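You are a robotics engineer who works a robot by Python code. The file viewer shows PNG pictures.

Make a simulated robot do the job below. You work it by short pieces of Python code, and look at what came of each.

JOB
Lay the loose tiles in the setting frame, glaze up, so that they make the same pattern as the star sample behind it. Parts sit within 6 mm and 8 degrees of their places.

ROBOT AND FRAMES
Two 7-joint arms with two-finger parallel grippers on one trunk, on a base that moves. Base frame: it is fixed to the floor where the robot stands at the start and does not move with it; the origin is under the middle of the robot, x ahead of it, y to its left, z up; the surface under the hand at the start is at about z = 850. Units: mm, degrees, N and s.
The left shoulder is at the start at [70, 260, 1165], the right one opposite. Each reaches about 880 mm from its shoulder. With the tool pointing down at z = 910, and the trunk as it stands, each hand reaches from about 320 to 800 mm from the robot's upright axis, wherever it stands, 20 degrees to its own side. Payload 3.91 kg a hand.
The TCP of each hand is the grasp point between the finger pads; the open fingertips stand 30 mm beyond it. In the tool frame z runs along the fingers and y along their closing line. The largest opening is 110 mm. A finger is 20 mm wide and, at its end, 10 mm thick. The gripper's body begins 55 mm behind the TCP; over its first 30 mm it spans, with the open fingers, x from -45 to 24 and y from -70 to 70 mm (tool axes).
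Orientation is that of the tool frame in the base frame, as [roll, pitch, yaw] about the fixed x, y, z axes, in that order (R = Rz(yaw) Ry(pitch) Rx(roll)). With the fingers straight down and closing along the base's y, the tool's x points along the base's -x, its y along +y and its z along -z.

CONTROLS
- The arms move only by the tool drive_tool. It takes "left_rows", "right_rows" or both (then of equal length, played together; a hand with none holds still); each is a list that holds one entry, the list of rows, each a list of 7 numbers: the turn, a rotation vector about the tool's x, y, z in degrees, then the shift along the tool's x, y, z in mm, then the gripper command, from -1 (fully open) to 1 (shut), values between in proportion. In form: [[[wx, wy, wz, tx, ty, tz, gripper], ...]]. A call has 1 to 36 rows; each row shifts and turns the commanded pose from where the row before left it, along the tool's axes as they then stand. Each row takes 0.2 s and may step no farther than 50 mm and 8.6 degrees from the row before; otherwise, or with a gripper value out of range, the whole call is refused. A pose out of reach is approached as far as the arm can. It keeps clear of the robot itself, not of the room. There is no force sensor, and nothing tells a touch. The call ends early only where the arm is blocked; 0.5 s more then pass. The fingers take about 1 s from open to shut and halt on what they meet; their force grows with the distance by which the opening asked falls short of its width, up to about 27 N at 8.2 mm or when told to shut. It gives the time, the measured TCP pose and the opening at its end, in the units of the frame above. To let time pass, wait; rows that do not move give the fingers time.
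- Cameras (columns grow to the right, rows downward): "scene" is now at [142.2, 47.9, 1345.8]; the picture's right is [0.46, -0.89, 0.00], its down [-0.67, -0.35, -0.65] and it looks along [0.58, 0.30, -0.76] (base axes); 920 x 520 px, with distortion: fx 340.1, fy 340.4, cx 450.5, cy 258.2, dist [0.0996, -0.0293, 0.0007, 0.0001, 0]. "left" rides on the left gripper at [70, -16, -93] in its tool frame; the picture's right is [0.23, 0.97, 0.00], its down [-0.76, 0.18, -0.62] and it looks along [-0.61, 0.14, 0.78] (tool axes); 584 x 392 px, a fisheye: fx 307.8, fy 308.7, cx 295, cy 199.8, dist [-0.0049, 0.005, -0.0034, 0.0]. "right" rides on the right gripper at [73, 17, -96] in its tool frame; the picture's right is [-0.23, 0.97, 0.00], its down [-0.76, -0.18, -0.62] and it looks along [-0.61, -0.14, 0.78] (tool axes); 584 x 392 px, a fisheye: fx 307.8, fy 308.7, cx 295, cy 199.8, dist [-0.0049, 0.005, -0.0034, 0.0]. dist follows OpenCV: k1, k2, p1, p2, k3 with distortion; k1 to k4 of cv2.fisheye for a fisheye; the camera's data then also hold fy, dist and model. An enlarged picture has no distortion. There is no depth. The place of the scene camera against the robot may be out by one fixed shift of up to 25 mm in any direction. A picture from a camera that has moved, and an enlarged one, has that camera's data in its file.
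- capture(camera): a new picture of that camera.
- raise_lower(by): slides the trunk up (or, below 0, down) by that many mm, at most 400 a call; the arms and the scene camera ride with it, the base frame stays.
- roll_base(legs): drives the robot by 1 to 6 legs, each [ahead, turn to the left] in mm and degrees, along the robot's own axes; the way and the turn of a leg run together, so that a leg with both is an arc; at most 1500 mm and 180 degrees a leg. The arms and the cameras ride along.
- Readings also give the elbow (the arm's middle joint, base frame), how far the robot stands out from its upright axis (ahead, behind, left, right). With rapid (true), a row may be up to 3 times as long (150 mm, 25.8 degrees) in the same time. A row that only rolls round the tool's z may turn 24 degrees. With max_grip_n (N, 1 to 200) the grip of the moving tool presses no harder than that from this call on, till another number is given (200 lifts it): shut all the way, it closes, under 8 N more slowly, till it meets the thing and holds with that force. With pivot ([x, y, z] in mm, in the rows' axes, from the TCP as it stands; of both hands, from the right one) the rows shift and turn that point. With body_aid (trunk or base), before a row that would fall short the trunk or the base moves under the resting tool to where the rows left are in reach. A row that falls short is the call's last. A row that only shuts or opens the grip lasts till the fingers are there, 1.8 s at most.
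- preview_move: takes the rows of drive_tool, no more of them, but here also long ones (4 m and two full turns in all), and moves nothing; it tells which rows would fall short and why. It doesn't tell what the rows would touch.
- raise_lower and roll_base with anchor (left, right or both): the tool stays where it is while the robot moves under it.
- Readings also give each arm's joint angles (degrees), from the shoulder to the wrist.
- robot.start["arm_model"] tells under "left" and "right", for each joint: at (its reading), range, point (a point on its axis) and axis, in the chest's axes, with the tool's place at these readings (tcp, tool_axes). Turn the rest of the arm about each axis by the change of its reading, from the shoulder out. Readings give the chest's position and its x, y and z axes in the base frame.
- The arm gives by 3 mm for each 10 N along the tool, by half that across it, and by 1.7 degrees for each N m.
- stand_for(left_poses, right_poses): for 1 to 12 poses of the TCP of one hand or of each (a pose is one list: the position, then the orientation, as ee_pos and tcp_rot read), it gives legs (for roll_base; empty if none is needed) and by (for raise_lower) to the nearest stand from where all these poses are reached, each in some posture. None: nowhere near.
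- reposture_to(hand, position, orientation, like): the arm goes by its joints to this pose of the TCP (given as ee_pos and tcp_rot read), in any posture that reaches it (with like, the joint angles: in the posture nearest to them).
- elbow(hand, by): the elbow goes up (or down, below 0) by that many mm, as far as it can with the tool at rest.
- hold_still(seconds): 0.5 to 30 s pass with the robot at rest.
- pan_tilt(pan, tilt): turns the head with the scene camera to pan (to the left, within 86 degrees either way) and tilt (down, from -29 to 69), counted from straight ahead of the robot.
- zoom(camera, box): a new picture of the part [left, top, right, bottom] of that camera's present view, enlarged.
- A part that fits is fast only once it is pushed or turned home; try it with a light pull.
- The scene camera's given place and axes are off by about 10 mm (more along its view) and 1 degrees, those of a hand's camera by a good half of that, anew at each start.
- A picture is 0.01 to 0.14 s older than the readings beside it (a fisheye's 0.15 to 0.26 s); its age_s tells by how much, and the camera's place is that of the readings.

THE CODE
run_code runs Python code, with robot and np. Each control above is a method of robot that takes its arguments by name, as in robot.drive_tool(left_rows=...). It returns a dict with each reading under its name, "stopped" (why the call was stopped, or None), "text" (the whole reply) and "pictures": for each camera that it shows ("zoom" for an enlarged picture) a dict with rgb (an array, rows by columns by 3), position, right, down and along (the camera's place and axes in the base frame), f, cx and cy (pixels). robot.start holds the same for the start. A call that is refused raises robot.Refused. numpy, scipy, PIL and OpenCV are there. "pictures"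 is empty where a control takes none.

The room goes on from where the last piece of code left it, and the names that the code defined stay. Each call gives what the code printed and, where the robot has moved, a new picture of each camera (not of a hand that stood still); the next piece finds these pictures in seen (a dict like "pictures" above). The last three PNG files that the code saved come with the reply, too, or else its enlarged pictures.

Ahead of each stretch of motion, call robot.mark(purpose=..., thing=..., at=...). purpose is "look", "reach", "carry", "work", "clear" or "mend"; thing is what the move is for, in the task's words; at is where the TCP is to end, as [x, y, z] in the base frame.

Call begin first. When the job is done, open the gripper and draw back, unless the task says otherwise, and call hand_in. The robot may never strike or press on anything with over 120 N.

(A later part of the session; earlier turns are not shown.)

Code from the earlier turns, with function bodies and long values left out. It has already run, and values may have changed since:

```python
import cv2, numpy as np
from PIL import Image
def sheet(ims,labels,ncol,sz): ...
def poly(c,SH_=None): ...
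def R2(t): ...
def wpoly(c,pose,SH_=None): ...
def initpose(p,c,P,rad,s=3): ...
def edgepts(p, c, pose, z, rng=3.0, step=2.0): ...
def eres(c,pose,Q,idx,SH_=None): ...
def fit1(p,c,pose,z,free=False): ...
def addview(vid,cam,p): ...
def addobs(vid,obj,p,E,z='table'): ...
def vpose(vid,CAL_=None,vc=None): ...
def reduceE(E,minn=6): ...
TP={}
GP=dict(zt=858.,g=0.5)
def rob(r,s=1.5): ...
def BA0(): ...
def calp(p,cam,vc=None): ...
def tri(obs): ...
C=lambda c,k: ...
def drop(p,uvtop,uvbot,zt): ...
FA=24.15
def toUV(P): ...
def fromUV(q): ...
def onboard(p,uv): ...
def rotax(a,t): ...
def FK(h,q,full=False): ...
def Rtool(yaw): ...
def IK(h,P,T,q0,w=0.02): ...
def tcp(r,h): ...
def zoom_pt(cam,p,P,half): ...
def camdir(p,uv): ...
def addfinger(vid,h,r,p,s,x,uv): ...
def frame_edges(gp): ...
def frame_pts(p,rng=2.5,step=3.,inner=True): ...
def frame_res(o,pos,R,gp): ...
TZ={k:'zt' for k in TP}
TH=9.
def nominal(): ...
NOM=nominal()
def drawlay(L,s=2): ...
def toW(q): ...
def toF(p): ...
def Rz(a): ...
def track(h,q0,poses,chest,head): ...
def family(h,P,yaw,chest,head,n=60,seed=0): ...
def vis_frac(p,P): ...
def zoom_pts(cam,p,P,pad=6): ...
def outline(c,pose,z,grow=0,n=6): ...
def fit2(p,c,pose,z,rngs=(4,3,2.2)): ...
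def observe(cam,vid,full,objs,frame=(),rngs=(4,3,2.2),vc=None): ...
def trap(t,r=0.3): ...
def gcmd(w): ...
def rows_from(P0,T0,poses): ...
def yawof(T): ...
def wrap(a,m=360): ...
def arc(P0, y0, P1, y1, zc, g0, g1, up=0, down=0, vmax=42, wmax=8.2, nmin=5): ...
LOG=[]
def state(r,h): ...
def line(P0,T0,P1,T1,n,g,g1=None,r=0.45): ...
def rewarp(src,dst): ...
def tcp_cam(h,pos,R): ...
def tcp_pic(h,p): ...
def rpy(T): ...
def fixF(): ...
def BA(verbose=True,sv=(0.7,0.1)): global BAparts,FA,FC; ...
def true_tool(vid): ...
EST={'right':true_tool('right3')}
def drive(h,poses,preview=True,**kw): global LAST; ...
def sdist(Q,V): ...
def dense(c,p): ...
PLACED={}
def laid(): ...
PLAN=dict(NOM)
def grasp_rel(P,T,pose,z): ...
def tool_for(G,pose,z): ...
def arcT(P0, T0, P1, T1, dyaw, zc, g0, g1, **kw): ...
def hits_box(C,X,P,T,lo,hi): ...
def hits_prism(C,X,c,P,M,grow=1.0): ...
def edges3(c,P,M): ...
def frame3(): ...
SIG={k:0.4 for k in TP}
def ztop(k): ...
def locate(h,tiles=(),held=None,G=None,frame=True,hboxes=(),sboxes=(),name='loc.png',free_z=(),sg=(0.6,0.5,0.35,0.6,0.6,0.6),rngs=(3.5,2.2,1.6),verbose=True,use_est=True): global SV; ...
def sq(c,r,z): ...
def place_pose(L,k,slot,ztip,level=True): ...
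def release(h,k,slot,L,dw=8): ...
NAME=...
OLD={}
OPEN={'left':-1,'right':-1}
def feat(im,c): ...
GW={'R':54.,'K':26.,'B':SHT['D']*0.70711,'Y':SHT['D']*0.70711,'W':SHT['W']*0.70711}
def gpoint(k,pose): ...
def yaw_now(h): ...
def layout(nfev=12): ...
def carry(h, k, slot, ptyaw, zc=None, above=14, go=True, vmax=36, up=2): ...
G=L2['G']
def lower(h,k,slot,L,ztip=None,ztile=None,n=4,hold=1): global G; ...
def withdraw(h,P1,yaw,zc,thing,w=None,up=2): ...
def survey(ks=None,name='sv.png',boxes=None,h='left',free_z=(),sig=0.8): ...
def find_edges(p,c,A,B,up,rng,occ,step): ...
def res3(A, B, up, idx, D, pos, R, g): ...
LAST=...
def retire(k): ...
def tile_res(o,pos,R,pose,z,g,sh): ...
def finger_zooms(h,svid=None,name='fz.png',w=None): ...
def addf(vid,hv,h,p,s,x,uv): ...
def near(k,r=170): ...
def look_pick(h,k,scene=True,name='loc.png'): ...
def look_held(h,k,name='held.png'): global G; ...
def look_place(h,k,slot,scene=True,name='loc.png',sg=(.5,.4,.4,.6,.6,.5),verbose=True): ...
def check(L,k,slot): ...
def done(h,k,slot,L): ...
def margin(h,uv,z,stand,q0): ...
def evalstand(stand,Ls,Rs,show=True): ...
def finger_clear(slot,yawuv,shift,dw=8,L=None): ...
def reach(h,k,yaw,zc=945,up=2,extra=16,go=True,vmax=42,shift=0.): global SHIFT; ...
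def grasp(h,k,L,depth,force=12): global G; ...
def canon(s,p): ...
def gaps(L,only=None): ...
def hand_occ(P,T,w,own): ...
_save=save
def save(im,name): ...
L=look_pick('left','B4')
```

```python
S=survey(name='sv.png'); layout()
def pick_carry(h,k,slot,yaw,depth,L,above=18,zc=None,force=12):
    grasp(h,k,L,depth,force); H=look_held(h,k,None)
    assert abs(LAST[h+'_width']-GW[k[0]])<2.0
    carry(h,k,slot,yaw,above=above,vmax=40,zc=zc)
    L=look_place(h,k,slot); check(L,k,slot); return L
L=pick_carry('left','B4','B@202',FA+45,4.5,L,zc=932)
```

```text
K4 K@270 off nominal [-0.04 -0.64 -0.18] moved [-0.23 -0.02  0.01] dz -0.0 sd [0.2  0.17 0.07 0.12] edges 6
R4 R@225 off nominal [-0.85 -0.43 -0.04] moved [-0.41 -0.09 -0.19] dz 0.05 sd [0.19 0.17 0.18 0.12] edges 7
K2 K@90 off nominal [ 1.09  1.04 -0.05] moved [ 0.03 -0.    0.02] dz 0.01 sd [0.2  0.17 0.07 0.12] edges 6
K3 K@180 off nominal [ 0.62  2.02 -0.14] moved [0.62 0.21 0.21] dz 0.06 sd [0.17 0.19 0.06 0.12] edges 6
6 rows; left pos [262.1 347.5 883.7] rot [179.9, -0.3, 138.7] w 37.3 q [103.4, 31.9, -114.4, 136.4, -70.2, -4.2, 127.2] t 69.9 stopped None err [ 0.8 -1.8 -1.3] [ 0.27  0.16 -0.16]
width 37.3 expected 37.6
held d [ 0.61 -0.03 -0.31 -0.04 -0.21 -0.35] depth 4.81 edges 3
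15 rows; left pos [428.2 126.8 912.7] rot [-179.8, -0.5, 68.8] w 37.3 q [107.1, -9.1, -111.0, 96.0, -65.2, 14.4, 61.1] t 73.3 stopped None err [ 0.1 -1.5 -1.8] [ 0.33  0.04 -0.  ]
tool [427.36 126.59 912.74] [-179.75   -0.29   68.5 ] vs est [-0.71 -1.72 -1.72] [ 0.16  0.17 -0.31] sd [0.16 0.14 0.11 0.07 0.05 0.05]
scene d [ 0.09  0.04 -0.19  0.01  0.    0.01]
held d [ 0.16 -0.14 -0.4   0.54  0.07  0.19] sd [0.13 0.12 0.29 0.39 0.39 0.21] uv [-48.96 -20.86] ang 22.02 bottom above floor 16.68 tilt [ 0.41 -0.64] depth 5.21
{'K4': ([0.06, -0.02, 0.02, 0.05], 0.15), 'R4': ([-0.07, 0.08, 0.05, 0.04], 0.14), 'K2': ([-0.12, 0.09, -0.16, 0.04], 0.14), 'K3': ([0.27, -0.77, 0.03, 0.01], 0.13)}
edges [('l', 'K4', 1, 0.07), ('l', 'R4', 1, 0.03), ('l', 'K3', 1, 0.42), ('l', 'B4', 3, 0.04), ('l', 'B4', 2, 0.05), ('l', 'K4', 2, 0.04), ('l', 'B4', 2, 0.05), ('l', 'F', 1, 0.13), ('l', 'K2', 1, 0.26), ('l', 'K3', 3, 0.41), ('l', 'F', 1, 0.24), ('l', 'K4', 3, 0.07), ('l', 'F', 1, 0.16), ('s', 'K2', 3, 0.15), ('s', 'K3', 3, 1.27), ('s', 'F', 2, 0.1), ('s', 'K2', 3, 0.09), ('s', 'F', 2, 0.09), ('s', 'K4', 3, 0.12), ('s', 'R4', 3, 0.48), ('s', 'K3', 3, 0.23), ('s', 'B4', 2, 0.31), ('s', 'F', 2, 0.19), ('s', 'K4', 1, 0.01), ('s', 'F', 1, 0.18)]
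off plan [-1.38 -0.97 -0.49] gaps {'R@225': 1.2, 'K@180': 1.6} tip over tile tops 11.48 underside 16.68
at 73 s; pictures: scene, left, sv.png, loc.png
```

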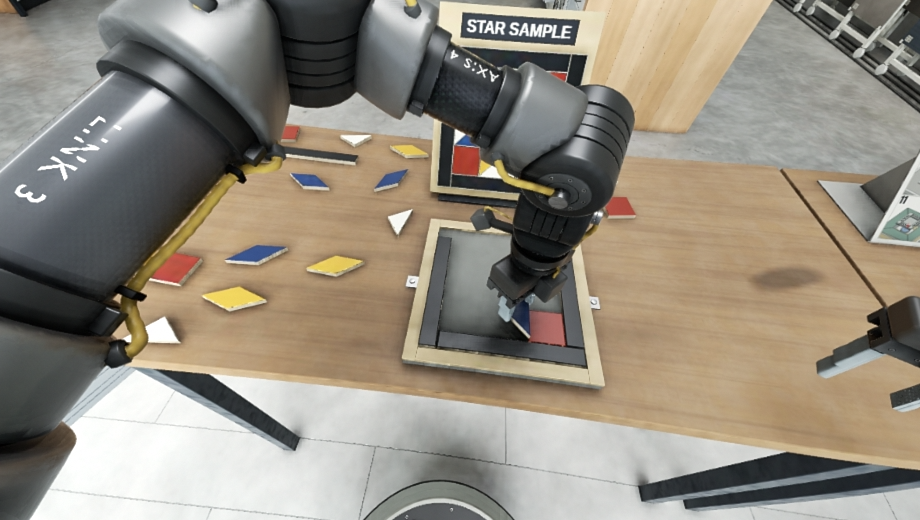

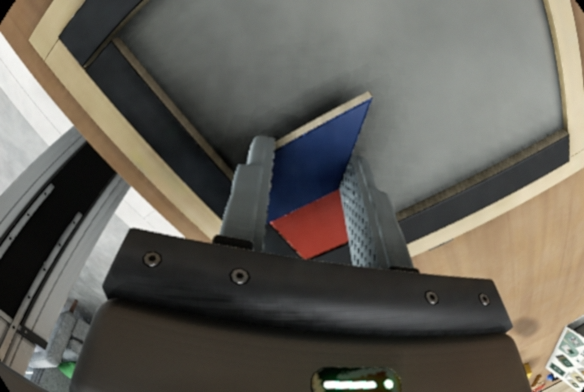

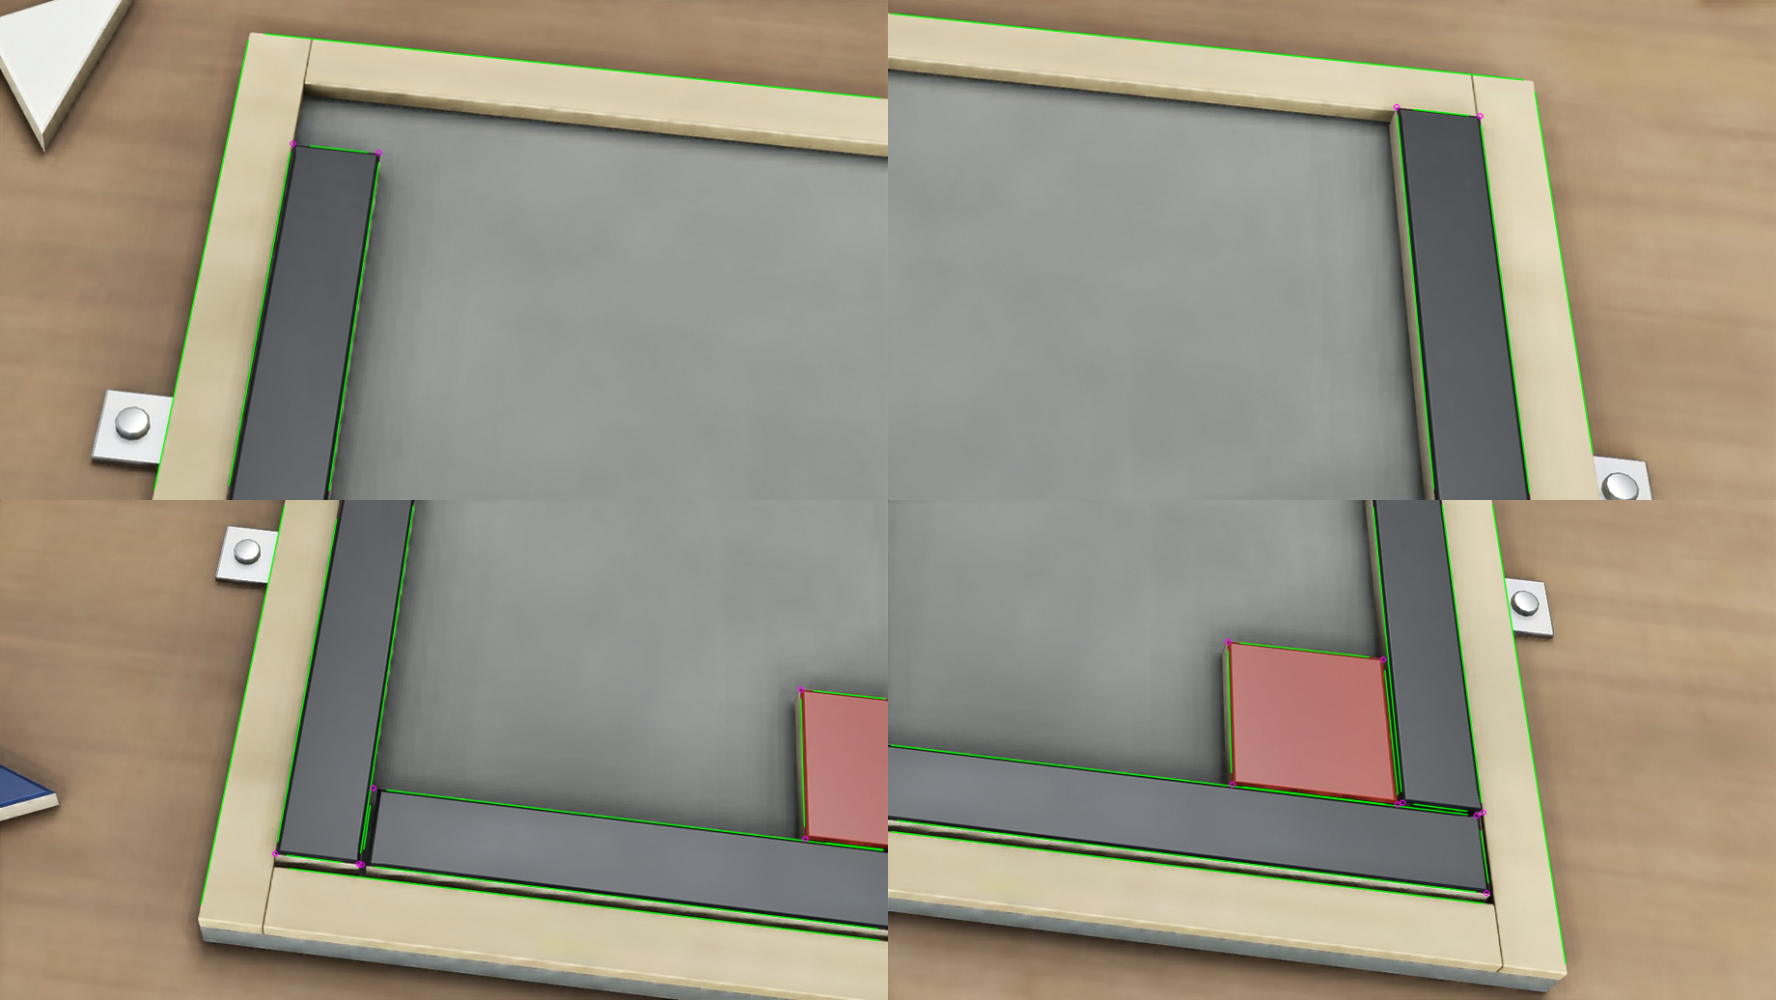

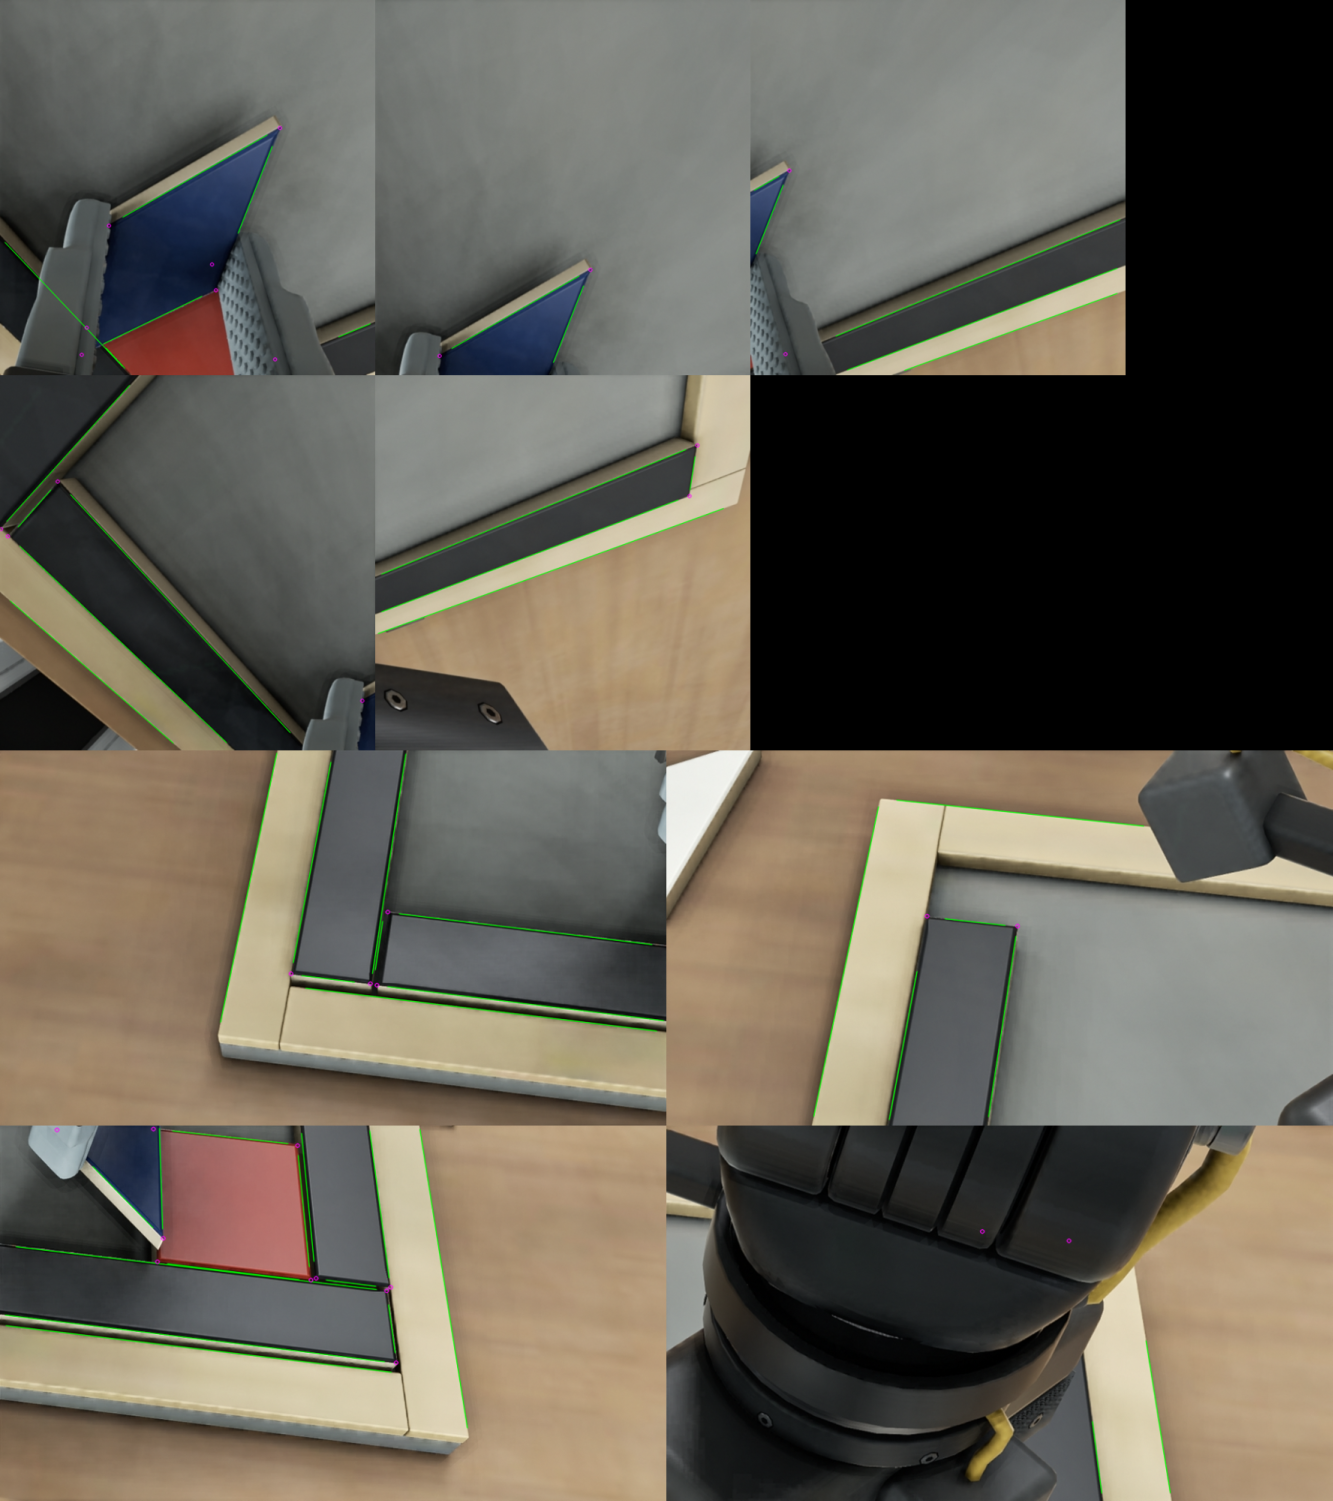

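```python
_feat=feat
def feat(im,c):
    f=_feat(im,c)
    if c in 'RBY':
        m=im.astype(np.float32).max(2); lo={'R':28,'B':25,'Y':70}[c]; f=np.where(f>0,np.minimum(f,1.3)*np.clip((m-lo)/(lo*0.9),0,1),np.maximum(f,-0.2))
    return f
_fe=find_edges
def find_edges(p,c,A,B,up,rng,occ,step):
    if c=='K' and A[:,2].mean()<GP['zf']+TH+6 and np.abs(toUV(A.mean(0))).max()<130:
        Vs=[wpoly(j[0],TP[j]) for j in PLACED.values() if np.linalg.norm(TP[j][:2]-A.mean(0)[:2])>8]; o0=occ
        occ=lambda C,X: o0(C,X)|np.any([sdist(X[:,:2],V)<2.2 for V in Vs]+[np.zeros(len(X),bool)],0)
    return _fe(p,c,A,B,up,rng,occ,step)
SIG['K3']=0.7; SIG['R4']=0.4; SIG['K4']=0.4
L=look_place('left','B4','B@202',name=None); 
def absorb(L):
    for j,(p,dz,sd) in L['tiles'].items():
        if sd[:2].max()<0.3: TP[j]=p; SIG[j]=0.25
absorb(L); layout(); print({s:(PLAN[s]-NOM[s]).round(1).tolist() for s in NOM}); check(L,'B4','B@202')
lower('left','B4','B@202',L,ztile=GP['zf']+TH-0.1,n=5)
L=look_place('left','B4','B@202',sg=(.3,.2,.3,.5,.5,.3),scene=False); check(L,'B4','B@202')
```

```text
tool [427.27 126.42 912.7 ] [-179.82   -0.34   68.62] vs est [-0.8  -1.89 -1.76] [ 0.18  0.08 -0.18] sd [0.17 0.16 0.13 0.07 0.05 0.06]
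scene d [ 0.21 -0.09 -0.01 -0.   -0.02  0.02]
held d [ 0.17 -0.14 -0.43  0.65  0.15  0.18] sd [0.13 0.13 0.29 0.4  0.39 0.21] uv [-49.06 -20.97] ang 22.15 bottom above floor 16.66 tilt [ 0.35 -0.76] depth 5.24
{'K4': ([0.46, 0.04, 0.04, 0.04], 0.26), 'R4': ([0.04, -0.01, 0.15, 0.04], 0.15), 'K2': ([-0.13, 0.08, -0.08, 0.03], 0.15), 'K3': ([0.29, -1.04, -0.02, -0.02], 0.18)}
edges [('l', 'K4', 1, 0.07), ('l', 'R4', 1, 0.04), ('l', 'B4', 3, 0.03), ('l', 'B4', 2, 0.03), ('l', 'K4', 2, 0.04), ('l', 'B4', 2, 0.04), ('l', 'F', 1, 0.07), ('l', 'K2', 1, 0.08), ('l', 'K3', 2, 0.06), ('l', 'F', 1, 0.15), ('l', 'K4', 3, 0.04), ('l', 'F', 1, 0.1), ('s', 'K2', 3, 0.11), ('s', 'K3', 2, 0.05), ('s', 'F', 2, 0.08), ('s', 'K2', 3, 0.55), ('s', 'F', 2, 0.07), ('s', 'K4', 1, 0.02), ('s', 'R4', 3, 0.28), ('s', 'K3', 3, 0.11), ('s', 'B4', 2, 0.26), ('s', 'F', 2, 0.11), ('s', 'K4', 1, 0.04), ('s', 'F', 1, 0.07)]
{'B@22': [0.3, 0.2, 0.0], 'Y@67': [0.5, 0.6, 0.0], 'B@112': [0.5, 0.7, -0.3], 'Y@157': [0.6, 0.4, -0.3], 'B@202': [0.2, -0.1, 0.1], 'Y@247': [-0.4, -0.8, -0.1], 'B@292': [-0.2, -0.3, -0.1], 'Y@337': [0.0, -0.2, -0.2], 'R@45': [0.5, 0.6, -0.1], 'W@0': [0.3, -0.1, -0.1], 'K@0': [0.4, -0.8, -0.1], 'R@135': [0.6, 0.9, -0.2], 'W@90': [0.5, 1.1, -0.1], 'K@90': [1.0, 1.2, -0.1], 'R@225': [-0.8, -0.4, 0.1], 'W@180': [0.4, 0.4, -0.1], 'K@180': [0.5, 1.0, -0.2], 'R@315': [0.0, -0.6, -0.1], 'W@270': [-0.1, -0.7, -0.1], 'K@270': [0.4, -0.8, -0.1]}
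off plan [-1.43 -1.11 -0.4 ] gaps {'R@225': 1.2, 'K@180': 1.7} tip over tile tops 11.44 underside 16.66
6 rows; left pos [427.4 129.1 897.4] rot [179.9, -0.2, 69.3] w 37.3 q [105.1, -8.9, -112.0, 95.9, -64.4, 12.2, 61.1] t 74.8 stopped None err [-0.7  0.9  1.5] [ 0.15 -0.16  0.28]
tool [427.72 129.1  896.16] [179.9   -0.03  69.08] vs est [-0.36  0.92  0.23] [-0.   -0.1   0.06] sd [0.24 0.2  0.16 0.07 0.06 0.06]
held d [-0.09 -0.01 -0.14 -0.11 -0.32 -0.02] sd [0.14 0.11 0.24 0.38 0.33 0.19] uv [-47.61 -18.96] ang 22.63 bottom above floor 0.27 tilt [ 0.52 -0.03] depth 5.38
{'K4': ([0.05, -0.05, 0.03, 0.01], 0.22), 'R4': ([-0.0, 0.0, 0.07, -0.0], 0.24), 'K2': ([-0.07, 0.17, -0.04, 0.01], 0.24), 'K3': ([-0.09, -0.04, -0.02, -0.0], 0.24)}
edges [('l', 'K4', 1, 0.07), ('l', 'R4', 1, 0.05), ('l', 'B4', 3, 0.09), ('l', 'B4', 2, 0.05), ('l', 'K4', 2, 0.07), ('l', 'B4', 1, 0.04), ('l', 'F', 1, 0.11), ('l', 'K2', 1, 0.06), ('l', 'K3', 2, 0.31), ('l', 'F', 1, 0.16), ('l', 'K4', 3, 0.04), ('l', 'F', 1, 0.1)]
off plan [0.02 0.91 0.08] gaps {'R@225': 3.2, 'K@180': 3.4} tip over tile tops -5.11 underside 0.27
at 75 s; pictures: scene, left, loc.png
```

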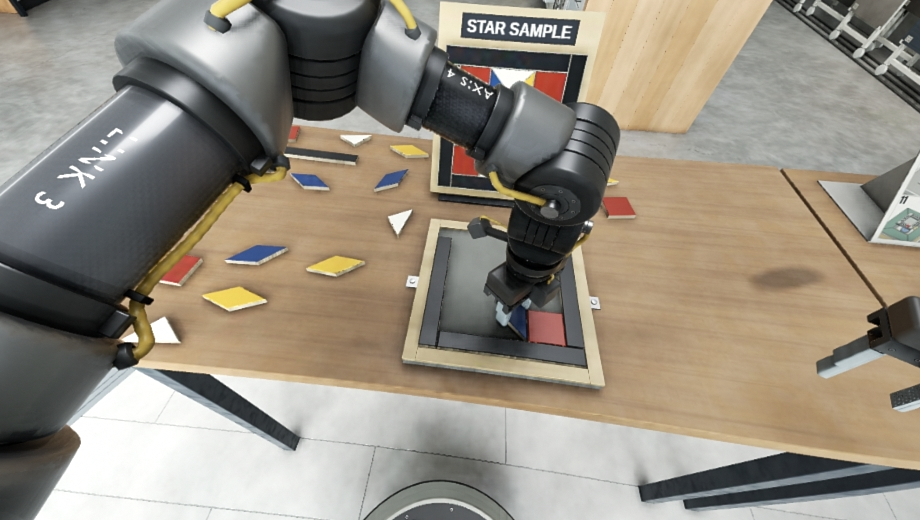

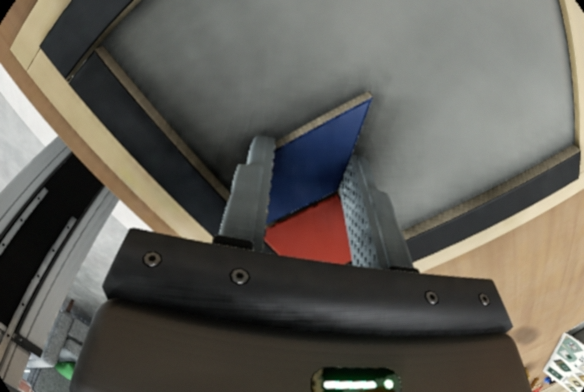

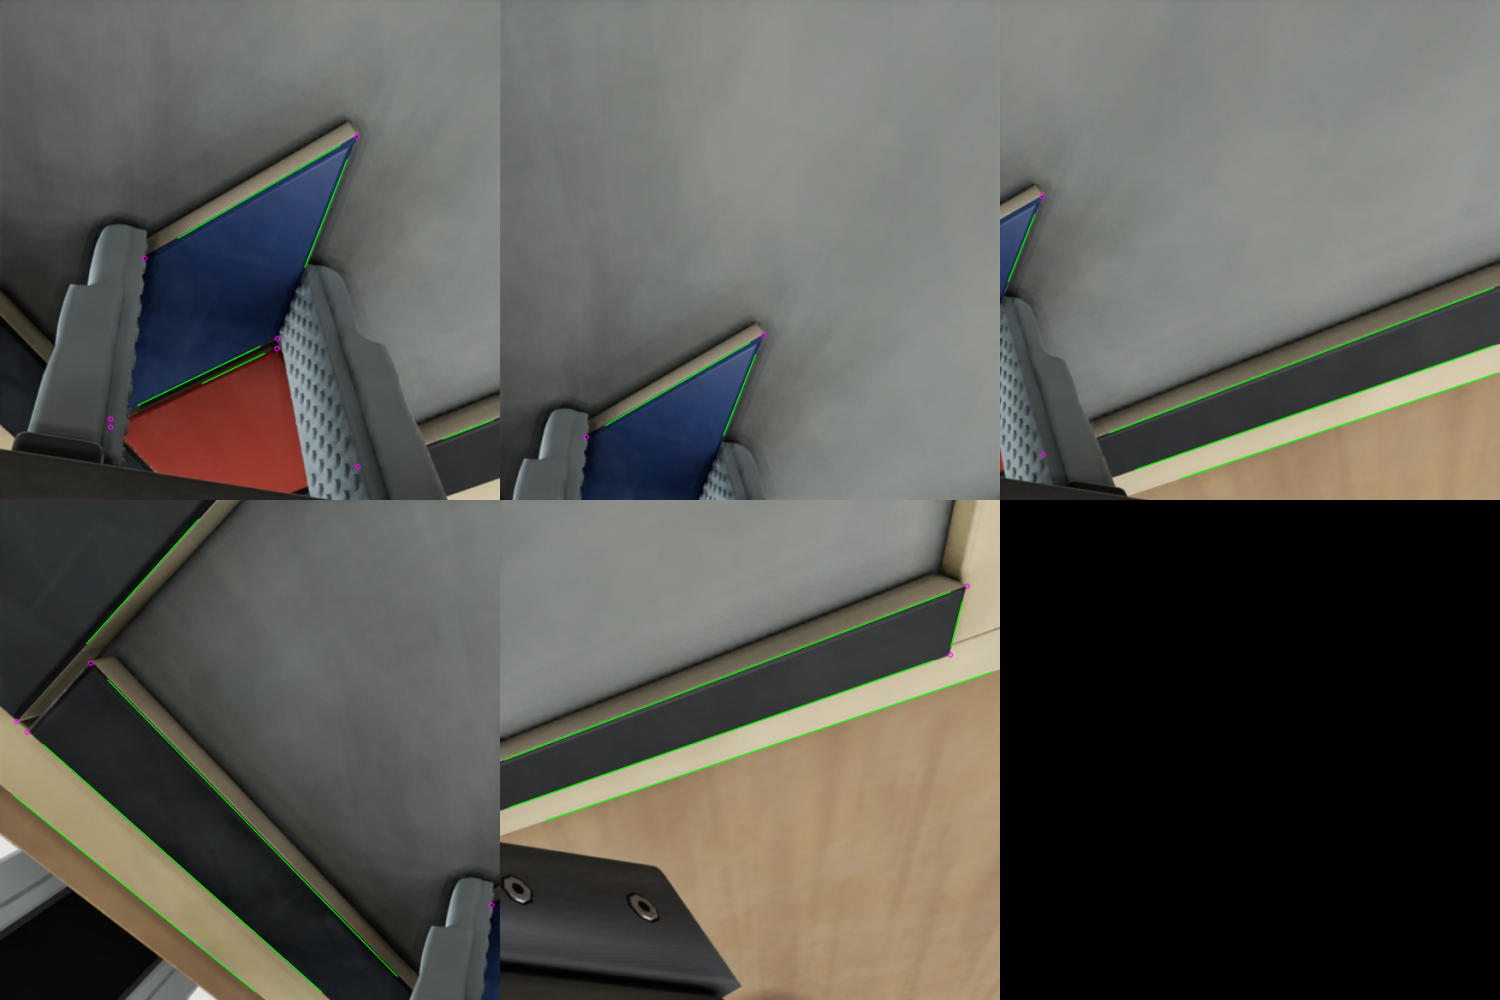

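```python
def done(h,k,slot,L,dw=8,fix=True):
    absorb(L); P,T=L['P'],L['T']; EST[h]=(P,T); Pk,M=L['O'][k]; d=np.r_[toW(PLAN[slot])[:2]-Pk[:2],0]; poses=[]
    if fix and np.linalg.norm(d)>0.55: P=P+d; poses=[(P,T,1.0)]*2
    else: d*=0
    w=LAST[h+'_width']+dw
    robot.mark(purpose='carry' if poses else 'clear',thing=NAME[k[0]],at=[float(x) for x in P])
    drive(h,poses+[(P,T,gcmd(w))],preview=False)
    OLD[k]=TP[k].copy(); TP[k]=np.r_[(Pk+d)[:2],yawof(M)]; TZ[k]='floor'; SIG[k]=0.8; PLACED[slot]=k; OPEN[h]=gcmd(w); retire(k)
def lower(h,k,slot,L,ztip=None,ztile=None,n=5,hold=1):
    global G
    tr=LOG[-1]['to'][0][:2]-LOG[-1]['frm'][0][:2]; tr=tr/max(np.linalg.norm(tr),30)*(0.75 if h=='left' else 0.4)
    EST[h]=(L['P']-np.r_[tr,0],L['T']); G=L['G']
    if ztile is not None: ztip=ztile+(G['o'][2]-30)
    P1,T1,tp=place_pose(L,k,slot,ztip,level=False)
    T1=Rtool(yawof(T1)) if k[0]!='K' else T1; P1[:2]=(np.r_[tp[:2],0]-T1@G['o'])[:2]
    poses=line(*EST[h],P1,T1,n,1.0); poses+=[poses[-1]]*hold
    robot.mark(purpose='carry',thing=NAME[k[0]],at=[float(x) for x in P1])
    drive(h,poses,preview=False)
done('left','B4','B@202',L)
reach('left','Y2',TP['Y2'][2]-22.5,shift=3.,zc=938)
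S=survey(name=None); layout()
L=look_pick('left','Y2')
```

```text
3 rows; left pos [427.8 127.9 895.9] rot [179.9, -0.2, 69.3] w 45.5 q [105.1, -9.1, -112.0, 95.5, -64.4, 12.4, 61.0] t 75.6 stopped None err [-0.3 -0.4 -0.3] [ 0.16 -0.06  0.22]
15 rows; left pos [353.2 442.8 912.3] rot [-180.0, 0.2, 108.5] w 53.4 q [108.5, 36.2, -118.2, 110.7, -68.8, 8.1, 68.1] t 78.7 stopped None err [-0.1  0.9  0.8] [-0.19 -0.06  0.21]
K4 K@270 off nominal [ 0.19 -0.76 -0.18] moved [-0.25 -0.01 -0.07] dz -0.0 sd [0.26 0.16 0.07 0.12] edges 5
R4 R@225 off nominal [-0.7  -0.18  0.2 ] moved [-0.01  0.29  0.01] dz 0.05 sd [0.18 0.16 0.17 0.12] edges 7
K2 K@90 off nominal [ 1.07  1.14 -0.06] moved [ 0.14 -0.16  0.12] dz 0.02 sd [0.19 0.16 0.07 0.12] edges 6
K3 K@180 off nominal [ 0.58  0.92 -0.15] moved [0.21 0.06 0.03] dz 0.0 sd [0.18 0.2  0.07 0.12] edges 5
B4 B@202 off nominal [ 0.4  -0.03  0.22] moved [0.2  0.13 0.09] dz -0.0 sd [0.17 0.15 0.09 0.12] edges 12
tool [353.53 441.04 911.89] [-179.99    0.13  108.33] vs est [ 0.2  -0.84  0.42] [-0.12 -0.03  0.04] sd [0.49 0.5  0.4  0.1  0.1  0.1 ]
{'Y2': ([0.08, 0.34, -0.04, 0.02], 0.49)}
edges [('l', 'Y2', 4, 0.16)]
at 79 s; pictures: scene, left, loc.png
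```

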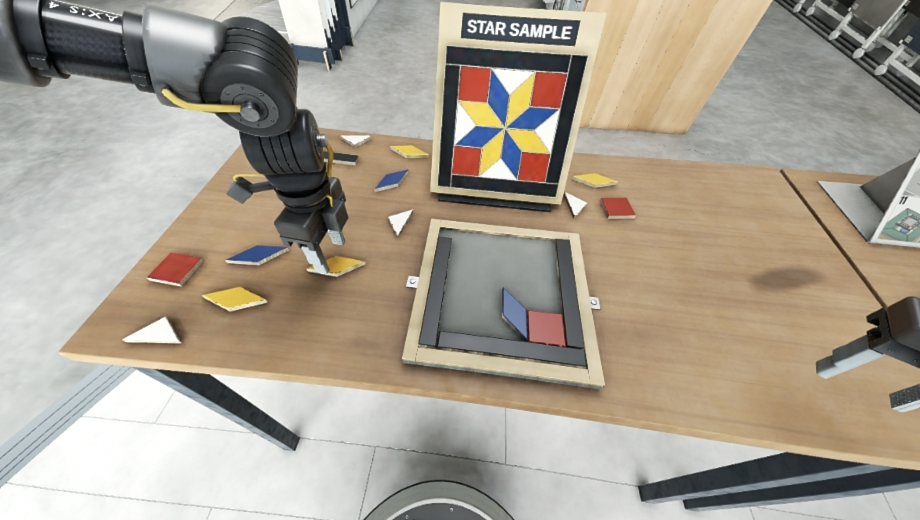

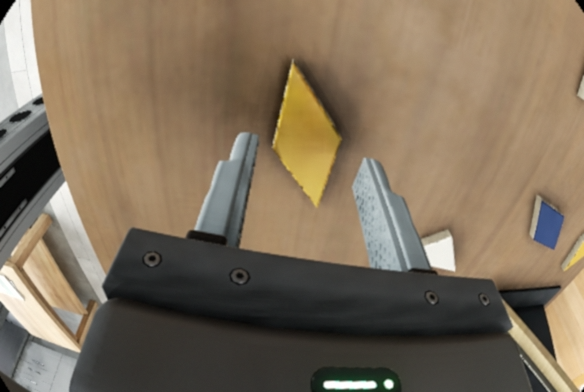

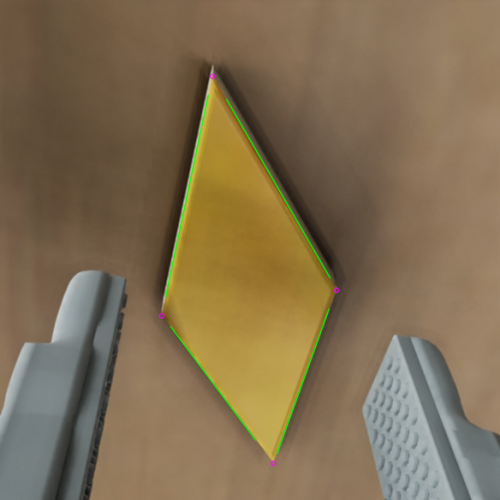

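```python
L=pick_carry('left','Y2','Y@157',FA+135,4.3,L,zc=934)
```

```text
6 rows; left pos [353.4 442.6 886.1] rot [-179.9, -0.3, 108.6] w 37.7 q [105.7, 35.3, -120.3, 109.3, -66.4, 5.3, 67.3] t 81.5 stopped None err [-0.   0.4  0.9] [0.25 0.19 0.35]
width 37.7 expected 37.6
held d [-0.36 -0.23 -1.31  0.03 -0.38 -0.14] depth 5.61 edges 4
15 rows; left pos [408.4 164.4 913.2] rot [179.8, -0.2, 158.9] w 0.0 q [105.1, -2.2, -108.2, 102.8, -68.7, 10.8, 150.7] t 84.7 stopped None err [ 0.2  0.1 -0.5] [ 0.09 -0.23  0.11]
tool [408.71 164.65 912.77] [179.69  -0.38 158.63] vs est [ 0.52  0.37 -0.9 ] [ 0.26 -0.1  -0.16] sd [0.11 0.13 0.11 0.06 0.07 0.04]
scene d [ 0.32  0.09  0.02  0.02 -0.02 -0.01]
held d [-0. -0.  0.  0. -0.  0.] sd [0.5 0.4 0.4 0.6 0.6 0.5] uv [-46.53  20.44] ang -202.86 bottom above floor 17.1 tilt [-0.2 -0.2] depth 5.61
{'K4': ([0.05, 0.05, 0.03, 0.01], 0.18), 'R4': ([0.01, 0.02, -0.12, 0.07], 0.13), 'K2': ([-0.06, -0.02, -0.11, -0.05], 0.13), 'K3': ([0.04, -0.01, 0.05, -0.07], 0.14), 'B4': ([-0.05, -0.22, -0.14, 0.09], 0.13)}
edges [('l', 'R4', 2, 0.18), ('l', 'K3', 1, 0.47), ('l', 'B4', 3, 0.09), ('l', 'K2', 1, 0.08), ('l', 'K3', 1, 0.11), ('l', 'B4', 1, 0.01), ('l', 'K2', 2, 0.11), ('l', 'F', 1, 0.07), ('l', 'R4', 2, 0.26), ('l', 'K3', 1, 0.15), ('l', 'B4', 2, 0.12), ('l', 'F', 1, 0.14), ('l', 'K2', 3, 0.09), ('l', 'F', 2, 0.08), ('s', 'K2', 3, 0.07), ('s', 'K3', 2, 0.08), ('s', 'F', 2, 0.08), ('s', 'K2', 3, 0.12), ('s', 'F', 2, 0.13), ('s', 'K4', 1, 0.03), ('s', 'R4', 4, 0.56), ('s', 'K3', 3, 0.08), ('s', 'B4', 2, 0.33), ('s', 'F', 2, 0.14), ('s', 'K4', 3, 0.05), ('s', 'F', 2, 0.23)]
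off plan [ 0.7   0.21 -0.16] gaps {'B@202': 2.5, 'K@180': 4.1} tip over tile tops 11.51 underside 17.1
at 85 s; pictures: scene, left, loc.png
```

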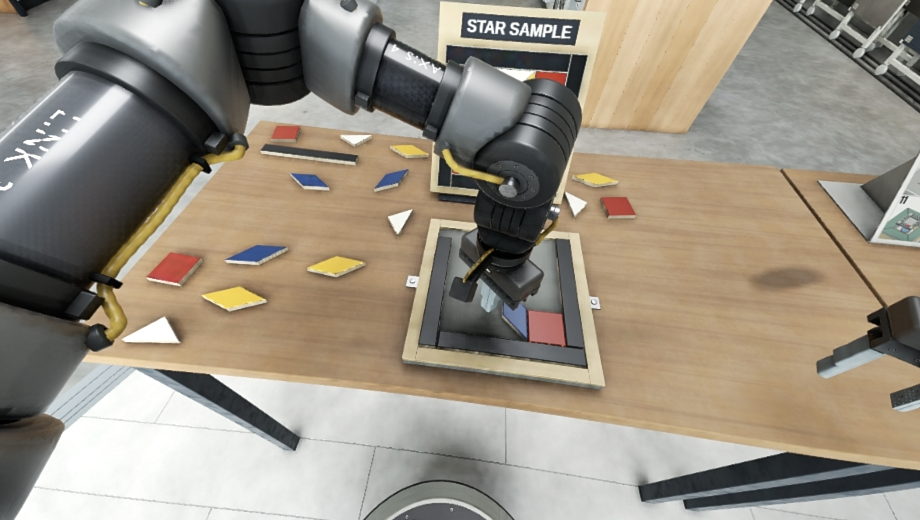

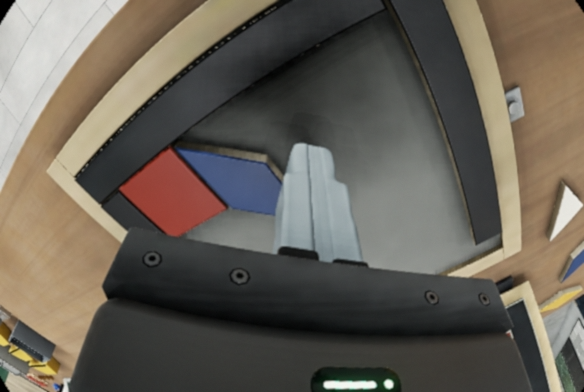

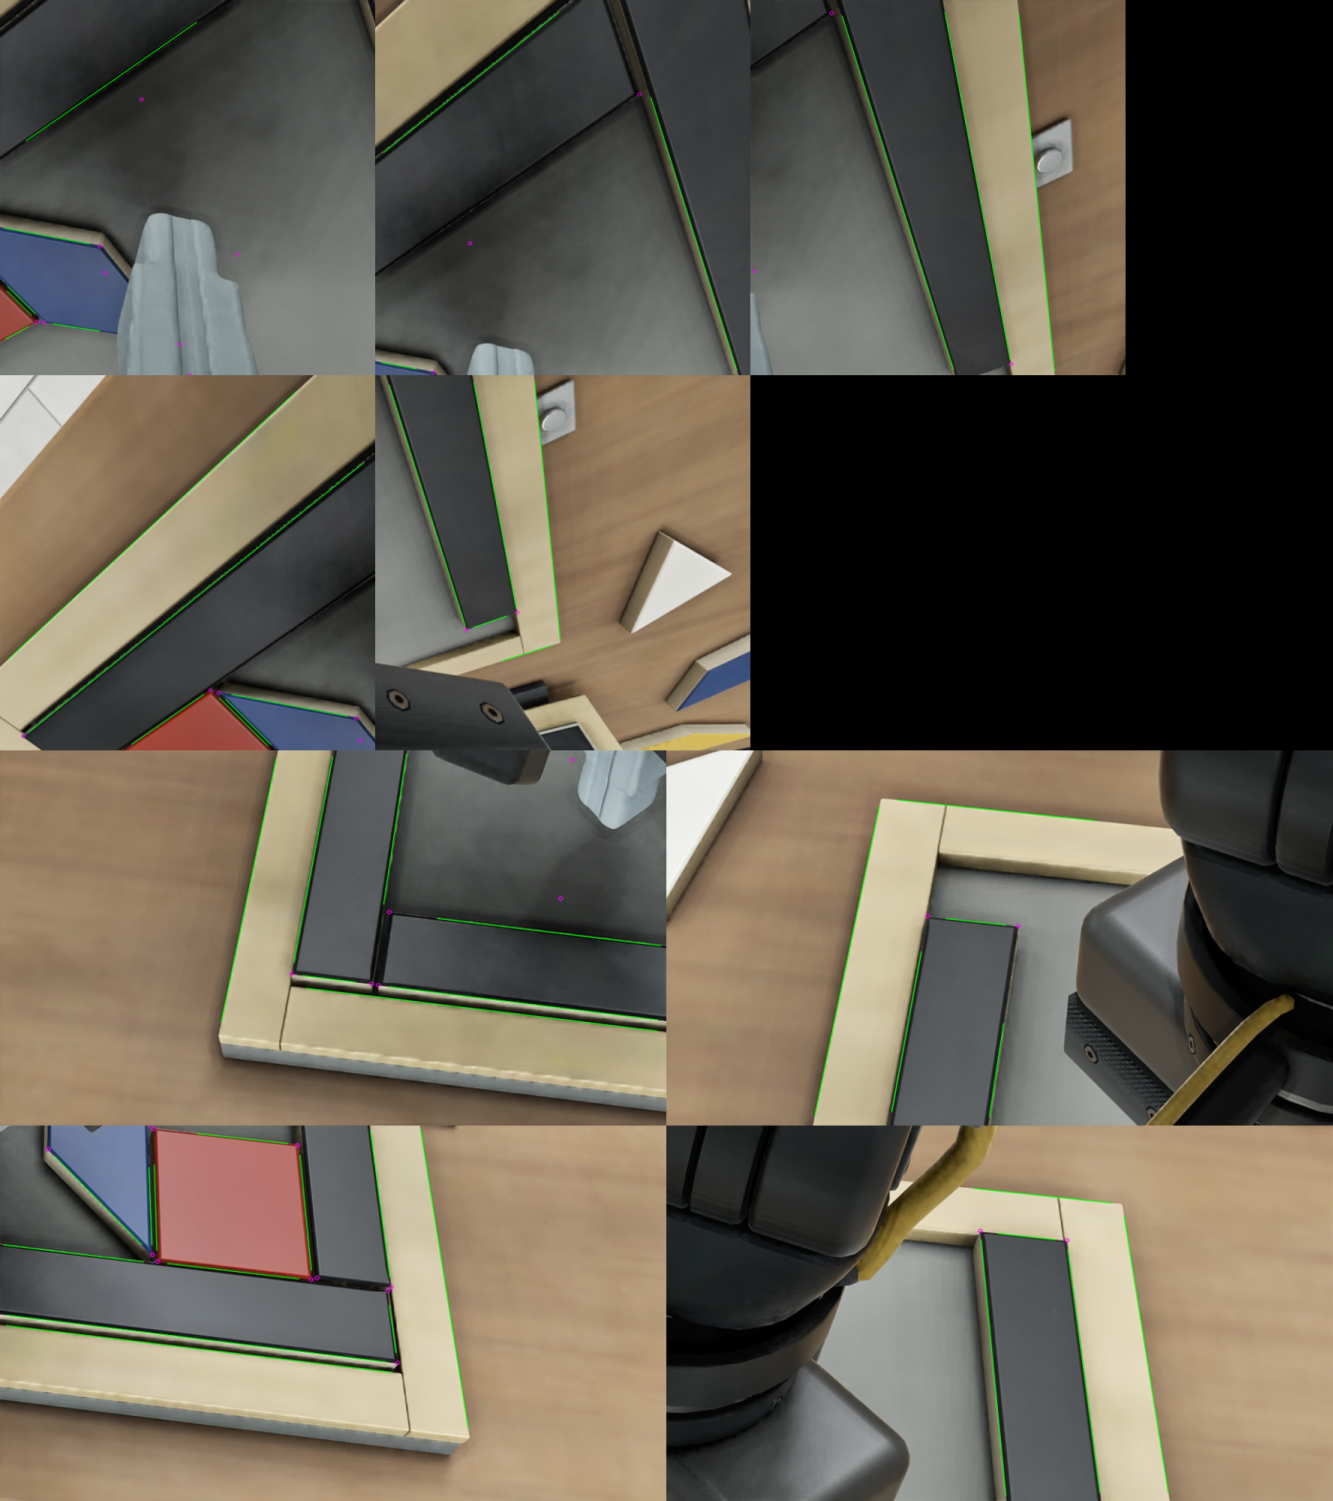

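```python
import glob,os
fs=sorted(glob.glob('*_zoom.png'),key=lambda f:int(f.split('_')[0])); print(fs[-14:])
ims=[np.array(Image.open(f).convert('RGB')) for f in fs[-11:-9]]
print([i.shape for i in ims])
save(np.hstack([cv2.resize(i,None,fx=1.5,fy=1.5,interpolation=cv2.INTER_CUBIC) for i in ims]),'grip.png')
S=locate('left',tiles=['Y2','B3','Y3'],sboxes=[outline('Y',TP['Y2'],GP['zt'],25),sq((-100,110),55,865),sq((100,100),55,865)],name='y2.png')
for l in LOG[-12:]: print(l['r']['time'],l['h'],l['r'][l['h']+'_width'],l['got'][0].round(1),(l['got'][0]-l['to'][0]).round(1))
```

```text
[]
[]
Traceback (most recent call last):
  File "code57", line 6, in <module>
    save(np.hstack([cv2.resize(i,None,fx=1.5,fy=1.5,interpolation=cv2.INTER_CUBIC) for i in ims]),'grip.png')
         ~~~~~~~~~^^^^^^^^^^^^^^^^^^^^^^^^^^^^^^^^^^^^^^^^^^^^^^^^^^^^^^^^^^^^^^^^^^^^^^^^^^^^^^^
ValueError: need at least one array to concatenate
at 85 s; pictures: none, as the robot has not moved
```

```python
SIG['Y2']=2
S=locate('left',tiles=['Y2'],sboxes=[outline('Y',TP['Y2'],GP['zt'],25),sq((-100,110),55,865),sq((100,100),55,865)],name='y2.png')
for l in LOG: print(l['r']['time'],l['h'],l['r'][l['h']+'_width'],l['got'][0].round(1),(l['got'][0]-l['to'][0]).round(1),l['r'][l['h']+'_joint angles'])
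print(LOG[-2]['r']['text'])
```

```text
tool [408.2  164.28 913.68] [179.97  -0.38 158.79] vs est [0. 0. 0.] [0. 0. 0.] sd [1.  1.  1.  0.3 0.3 0.3]
scene d [ 0.21  0.31 -0.37  0.02  0.01  0.01]
{'Y2': ([-0.72, -1.86, -1.5, 0.01], 0.36)}
edges [('s', 'Y2', 4, 0.22), ('s', 'F', 2, 0.05), ('s', 'F', 2, 0.07)]
12.0 right 44.0 [622.5  -8.  912.5] [ 1.1  0.4 -4.5] [105.9, 27.5, -118.1, 90.8, -69.0, 13.7, -21.4]
13.0 right 44.0 [621.8  -9.7 883.6] [ 0.4 -1.3 -0. ] [102.8, 26.8, -118.8, 89.7, -67.6, 11.5, -21.6]
14.8 right 26.2 [621.8  -9.8 883.6] [ 1.5 -0.1 -1.4] [102.8, 26.9, -118.7, 89.7, -67.7, 11.5, -21.7]
17.3 right 26.2 [521.8  66.7 908. ] [ 1.8 -1.  -2. ] [104.5, 17.9, -112.2, 103.3, -70.0, 9.7, -6.8]
18.3 right 26.2 [521.1  69.1 899.5] [2.5 0.6 0.6] [103.6, 17.6, -112.5, 103.0, -69.7, 8.7, -6.8]
19.1 right 34.2 [521.1  69.5 899. ] [ 1.5  1.2 -0.4] [103.6, 17.1, -112.7, 102.8, -70.0, 8.7, -6.6]
23.2 right 70.2 [ 543.8 -275.4  911.7] [0.6 0.2 0. ] [120.2, 69.5, -128.2, 120.1, -76.4, 4.3, 43.1]
25.7 right 54.0 [ 544.2 -275.   886.5] [0.9 0.8 1.2] [115.9, 69.1, -128.7, 119.3, -73.3, 0.8, 43.2]
29.8 right 53.8 [427.4  75.5 910.9] [-0.9  1.4 -0.5] [107.5, 12.4, -112.5, 120.1, -65.7, 5.5, 104.2]
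31.0 right 53.8 [429.3  74.  897.6] [ 1.  -0.3  1.1] [105.7, 12.2, -113.4, 119.1, -65.5, 4.2, 103.2]
31.8 right 62.0 [427.6  74.6 896.8] [-0.5  0.4 -0.8] [105.6, 12.1, -113.4, 119.0, -65.4, 4.1, 103.3]
35.1 right 62.0 [ 523.5 -268.5  953.2] [-1.2 -0.9 -1.8] [127.5, 69.8, -126.8, 126.1, -81.7, 9.6, -14.1]
43.3 left 41.7 [373.1 705.2 911.4] [-0.7  1.3 -0.1] [104.8, 37.6, -132.4, 54.6, -68.6, 28.4, -72.3]
45.6 left 26.3 [373.  704.1 884.1] [-0.7  0.1 -1.3] [100.7, 38.1, -128.4, 53.1, -68.7, 25.4, -73.3]
49.7 left 26.4 [405.3 258.2 907.6] [-0.1 -0.4 -3.1] [103.9, 10.9, -109.8, 106.6, -69.9, 8.4, 6.1]
50.8 left 26.4 [405.8 259.  898.8] [0.5 0.6 0.1] [102.9, 10.9, -110.3, 106.1, -69.5, 7.4, 5.6]
51.6 left 34.1 [406.  258.8 898.7] [ 0.5 -0.4 -0.3] [102.9, 10.8, -110.3, 106.1, -69.5, 7.4, 5.6]
55.7 left 41.1 [413.9 546.5 912.8] [-1.9  1.5  1.3] [105.2, 34.6, -119.0, 81.5, -71.7, 15.0, 54.9]
58.2 left 26.2 [413.7 545.5 884.7] [-1.9  0.6 -0.8] [102.0, 34.3, -119.1, 80.4, -69.6, 13.2, 54.6]
62.5 left 26.2 [368.2 105.1 915.1] [ 0.5 -1.8 -0.3] [106.8, -9.0, -106.2, 108.7, -67.2, 9.9, 118.9]
63.7 left 26.2 [369.2 107.2 898.3] [ 1.2  0.5 -0.5] [104.7, -9.4, -107.7, 108.0, -66.7, 8.0, 118.2]
64.5 left 34.0 [369.4 107.  898.3] [ 1.5 -0.7 -0.7] [104.7, -9.4, -107.7, 107.9, -66.7, 8.0, 118.1]
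67.2 left 53.5 [260.  348.3 910.7] [-1.  -1.3 -0.8] [107.4, 32.9, -113.1, 138.6, -70.1, -0.2, 129.1]
69.9 left 37.3 [262.1 347.5 883.7] [ 0.8 -1.8 -1.3] [103.4, 31.9, -114.4, 136.4, -70.2, -4.2, 127.2]
73.3 left 37.3 [428.2 126.8 912.7] [ 0.1 -1.5 -1.8] [107.1, -9.1, -111.0, 96.0, -65.2, 14.4, 61.1]
74.8 left 37.3 [427.4 129.1 897.4] [-0.7  0.9  1.5] [105.1, -8.9, -112.0, 95.9, -64.4, 12.2, 61.1]
75.6 left 45.5 [427.8 127.9 895.9] [-0.3 -0.4 -0.3] [105.1, -9.1, -112.0, 95.5, -64.4, 12.4, 61.0]
78.7 left 53.4 [353.2 442.8 912.3] [-0.1  0.9  0.8] [108.5, 36.2, -118.2, 110.7, -68.8, 8.1, 68.1]
81.5 left 37.7 [353.4 442.6 886.1] [-0.   0.4  0.9] [105.7, 35.3, -120.3, 109.3, -66.4, 5.3, 67.3]
84.7 left 0.0 [408.4 164.4 913.2] [ 0.2  0.1 -0.5] [105.1, -2.2, -108.2, 102.8, -68.7, 10.8, 150.7]
time: 81.5
left_ee_pos: [353.4, 442.6, 886.1]
left_tcp_rot: [-179.9, -0.3, 108.6]
left_width: 37.7
left_joint angles: [105.7, 35.3, -120.3, 109.3, -66.4, 5.3, 67.3]
left_elbow: [176.4, 569.8, 1242.2]
right_ee_pos: [524.3, -268.6, 953.6]
right_tcp_rot: [-179.8, 0.3, -0.1]
right_width: 62.0
right_joint angles: [127.6, 69.7, -127.6, 126.3, -81.1, 9.1, -13.9]
right_elbow: [422.8, -478.9, 1247.5]
left joints allow a turn about the tool's z of: [240.0, -100.0]
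trunk travel left (down, up): [-675.0, 265.0]
robot x, y, heading: [1.0, 0.2, 22.8]
stands out: [555.0, 284.0, 535.0, 684.0]
chest position: [-0.8, 0.0, 1171.0]
chest axes: [[0.9221, 0.3869, -0.0001], [-0.3869, 0.9221, 0.0], [0.0001, 0.0001, 1.0]]
head pan, tilt: [8.0, 52.0]
at 85 s; pictures: y2.png
```

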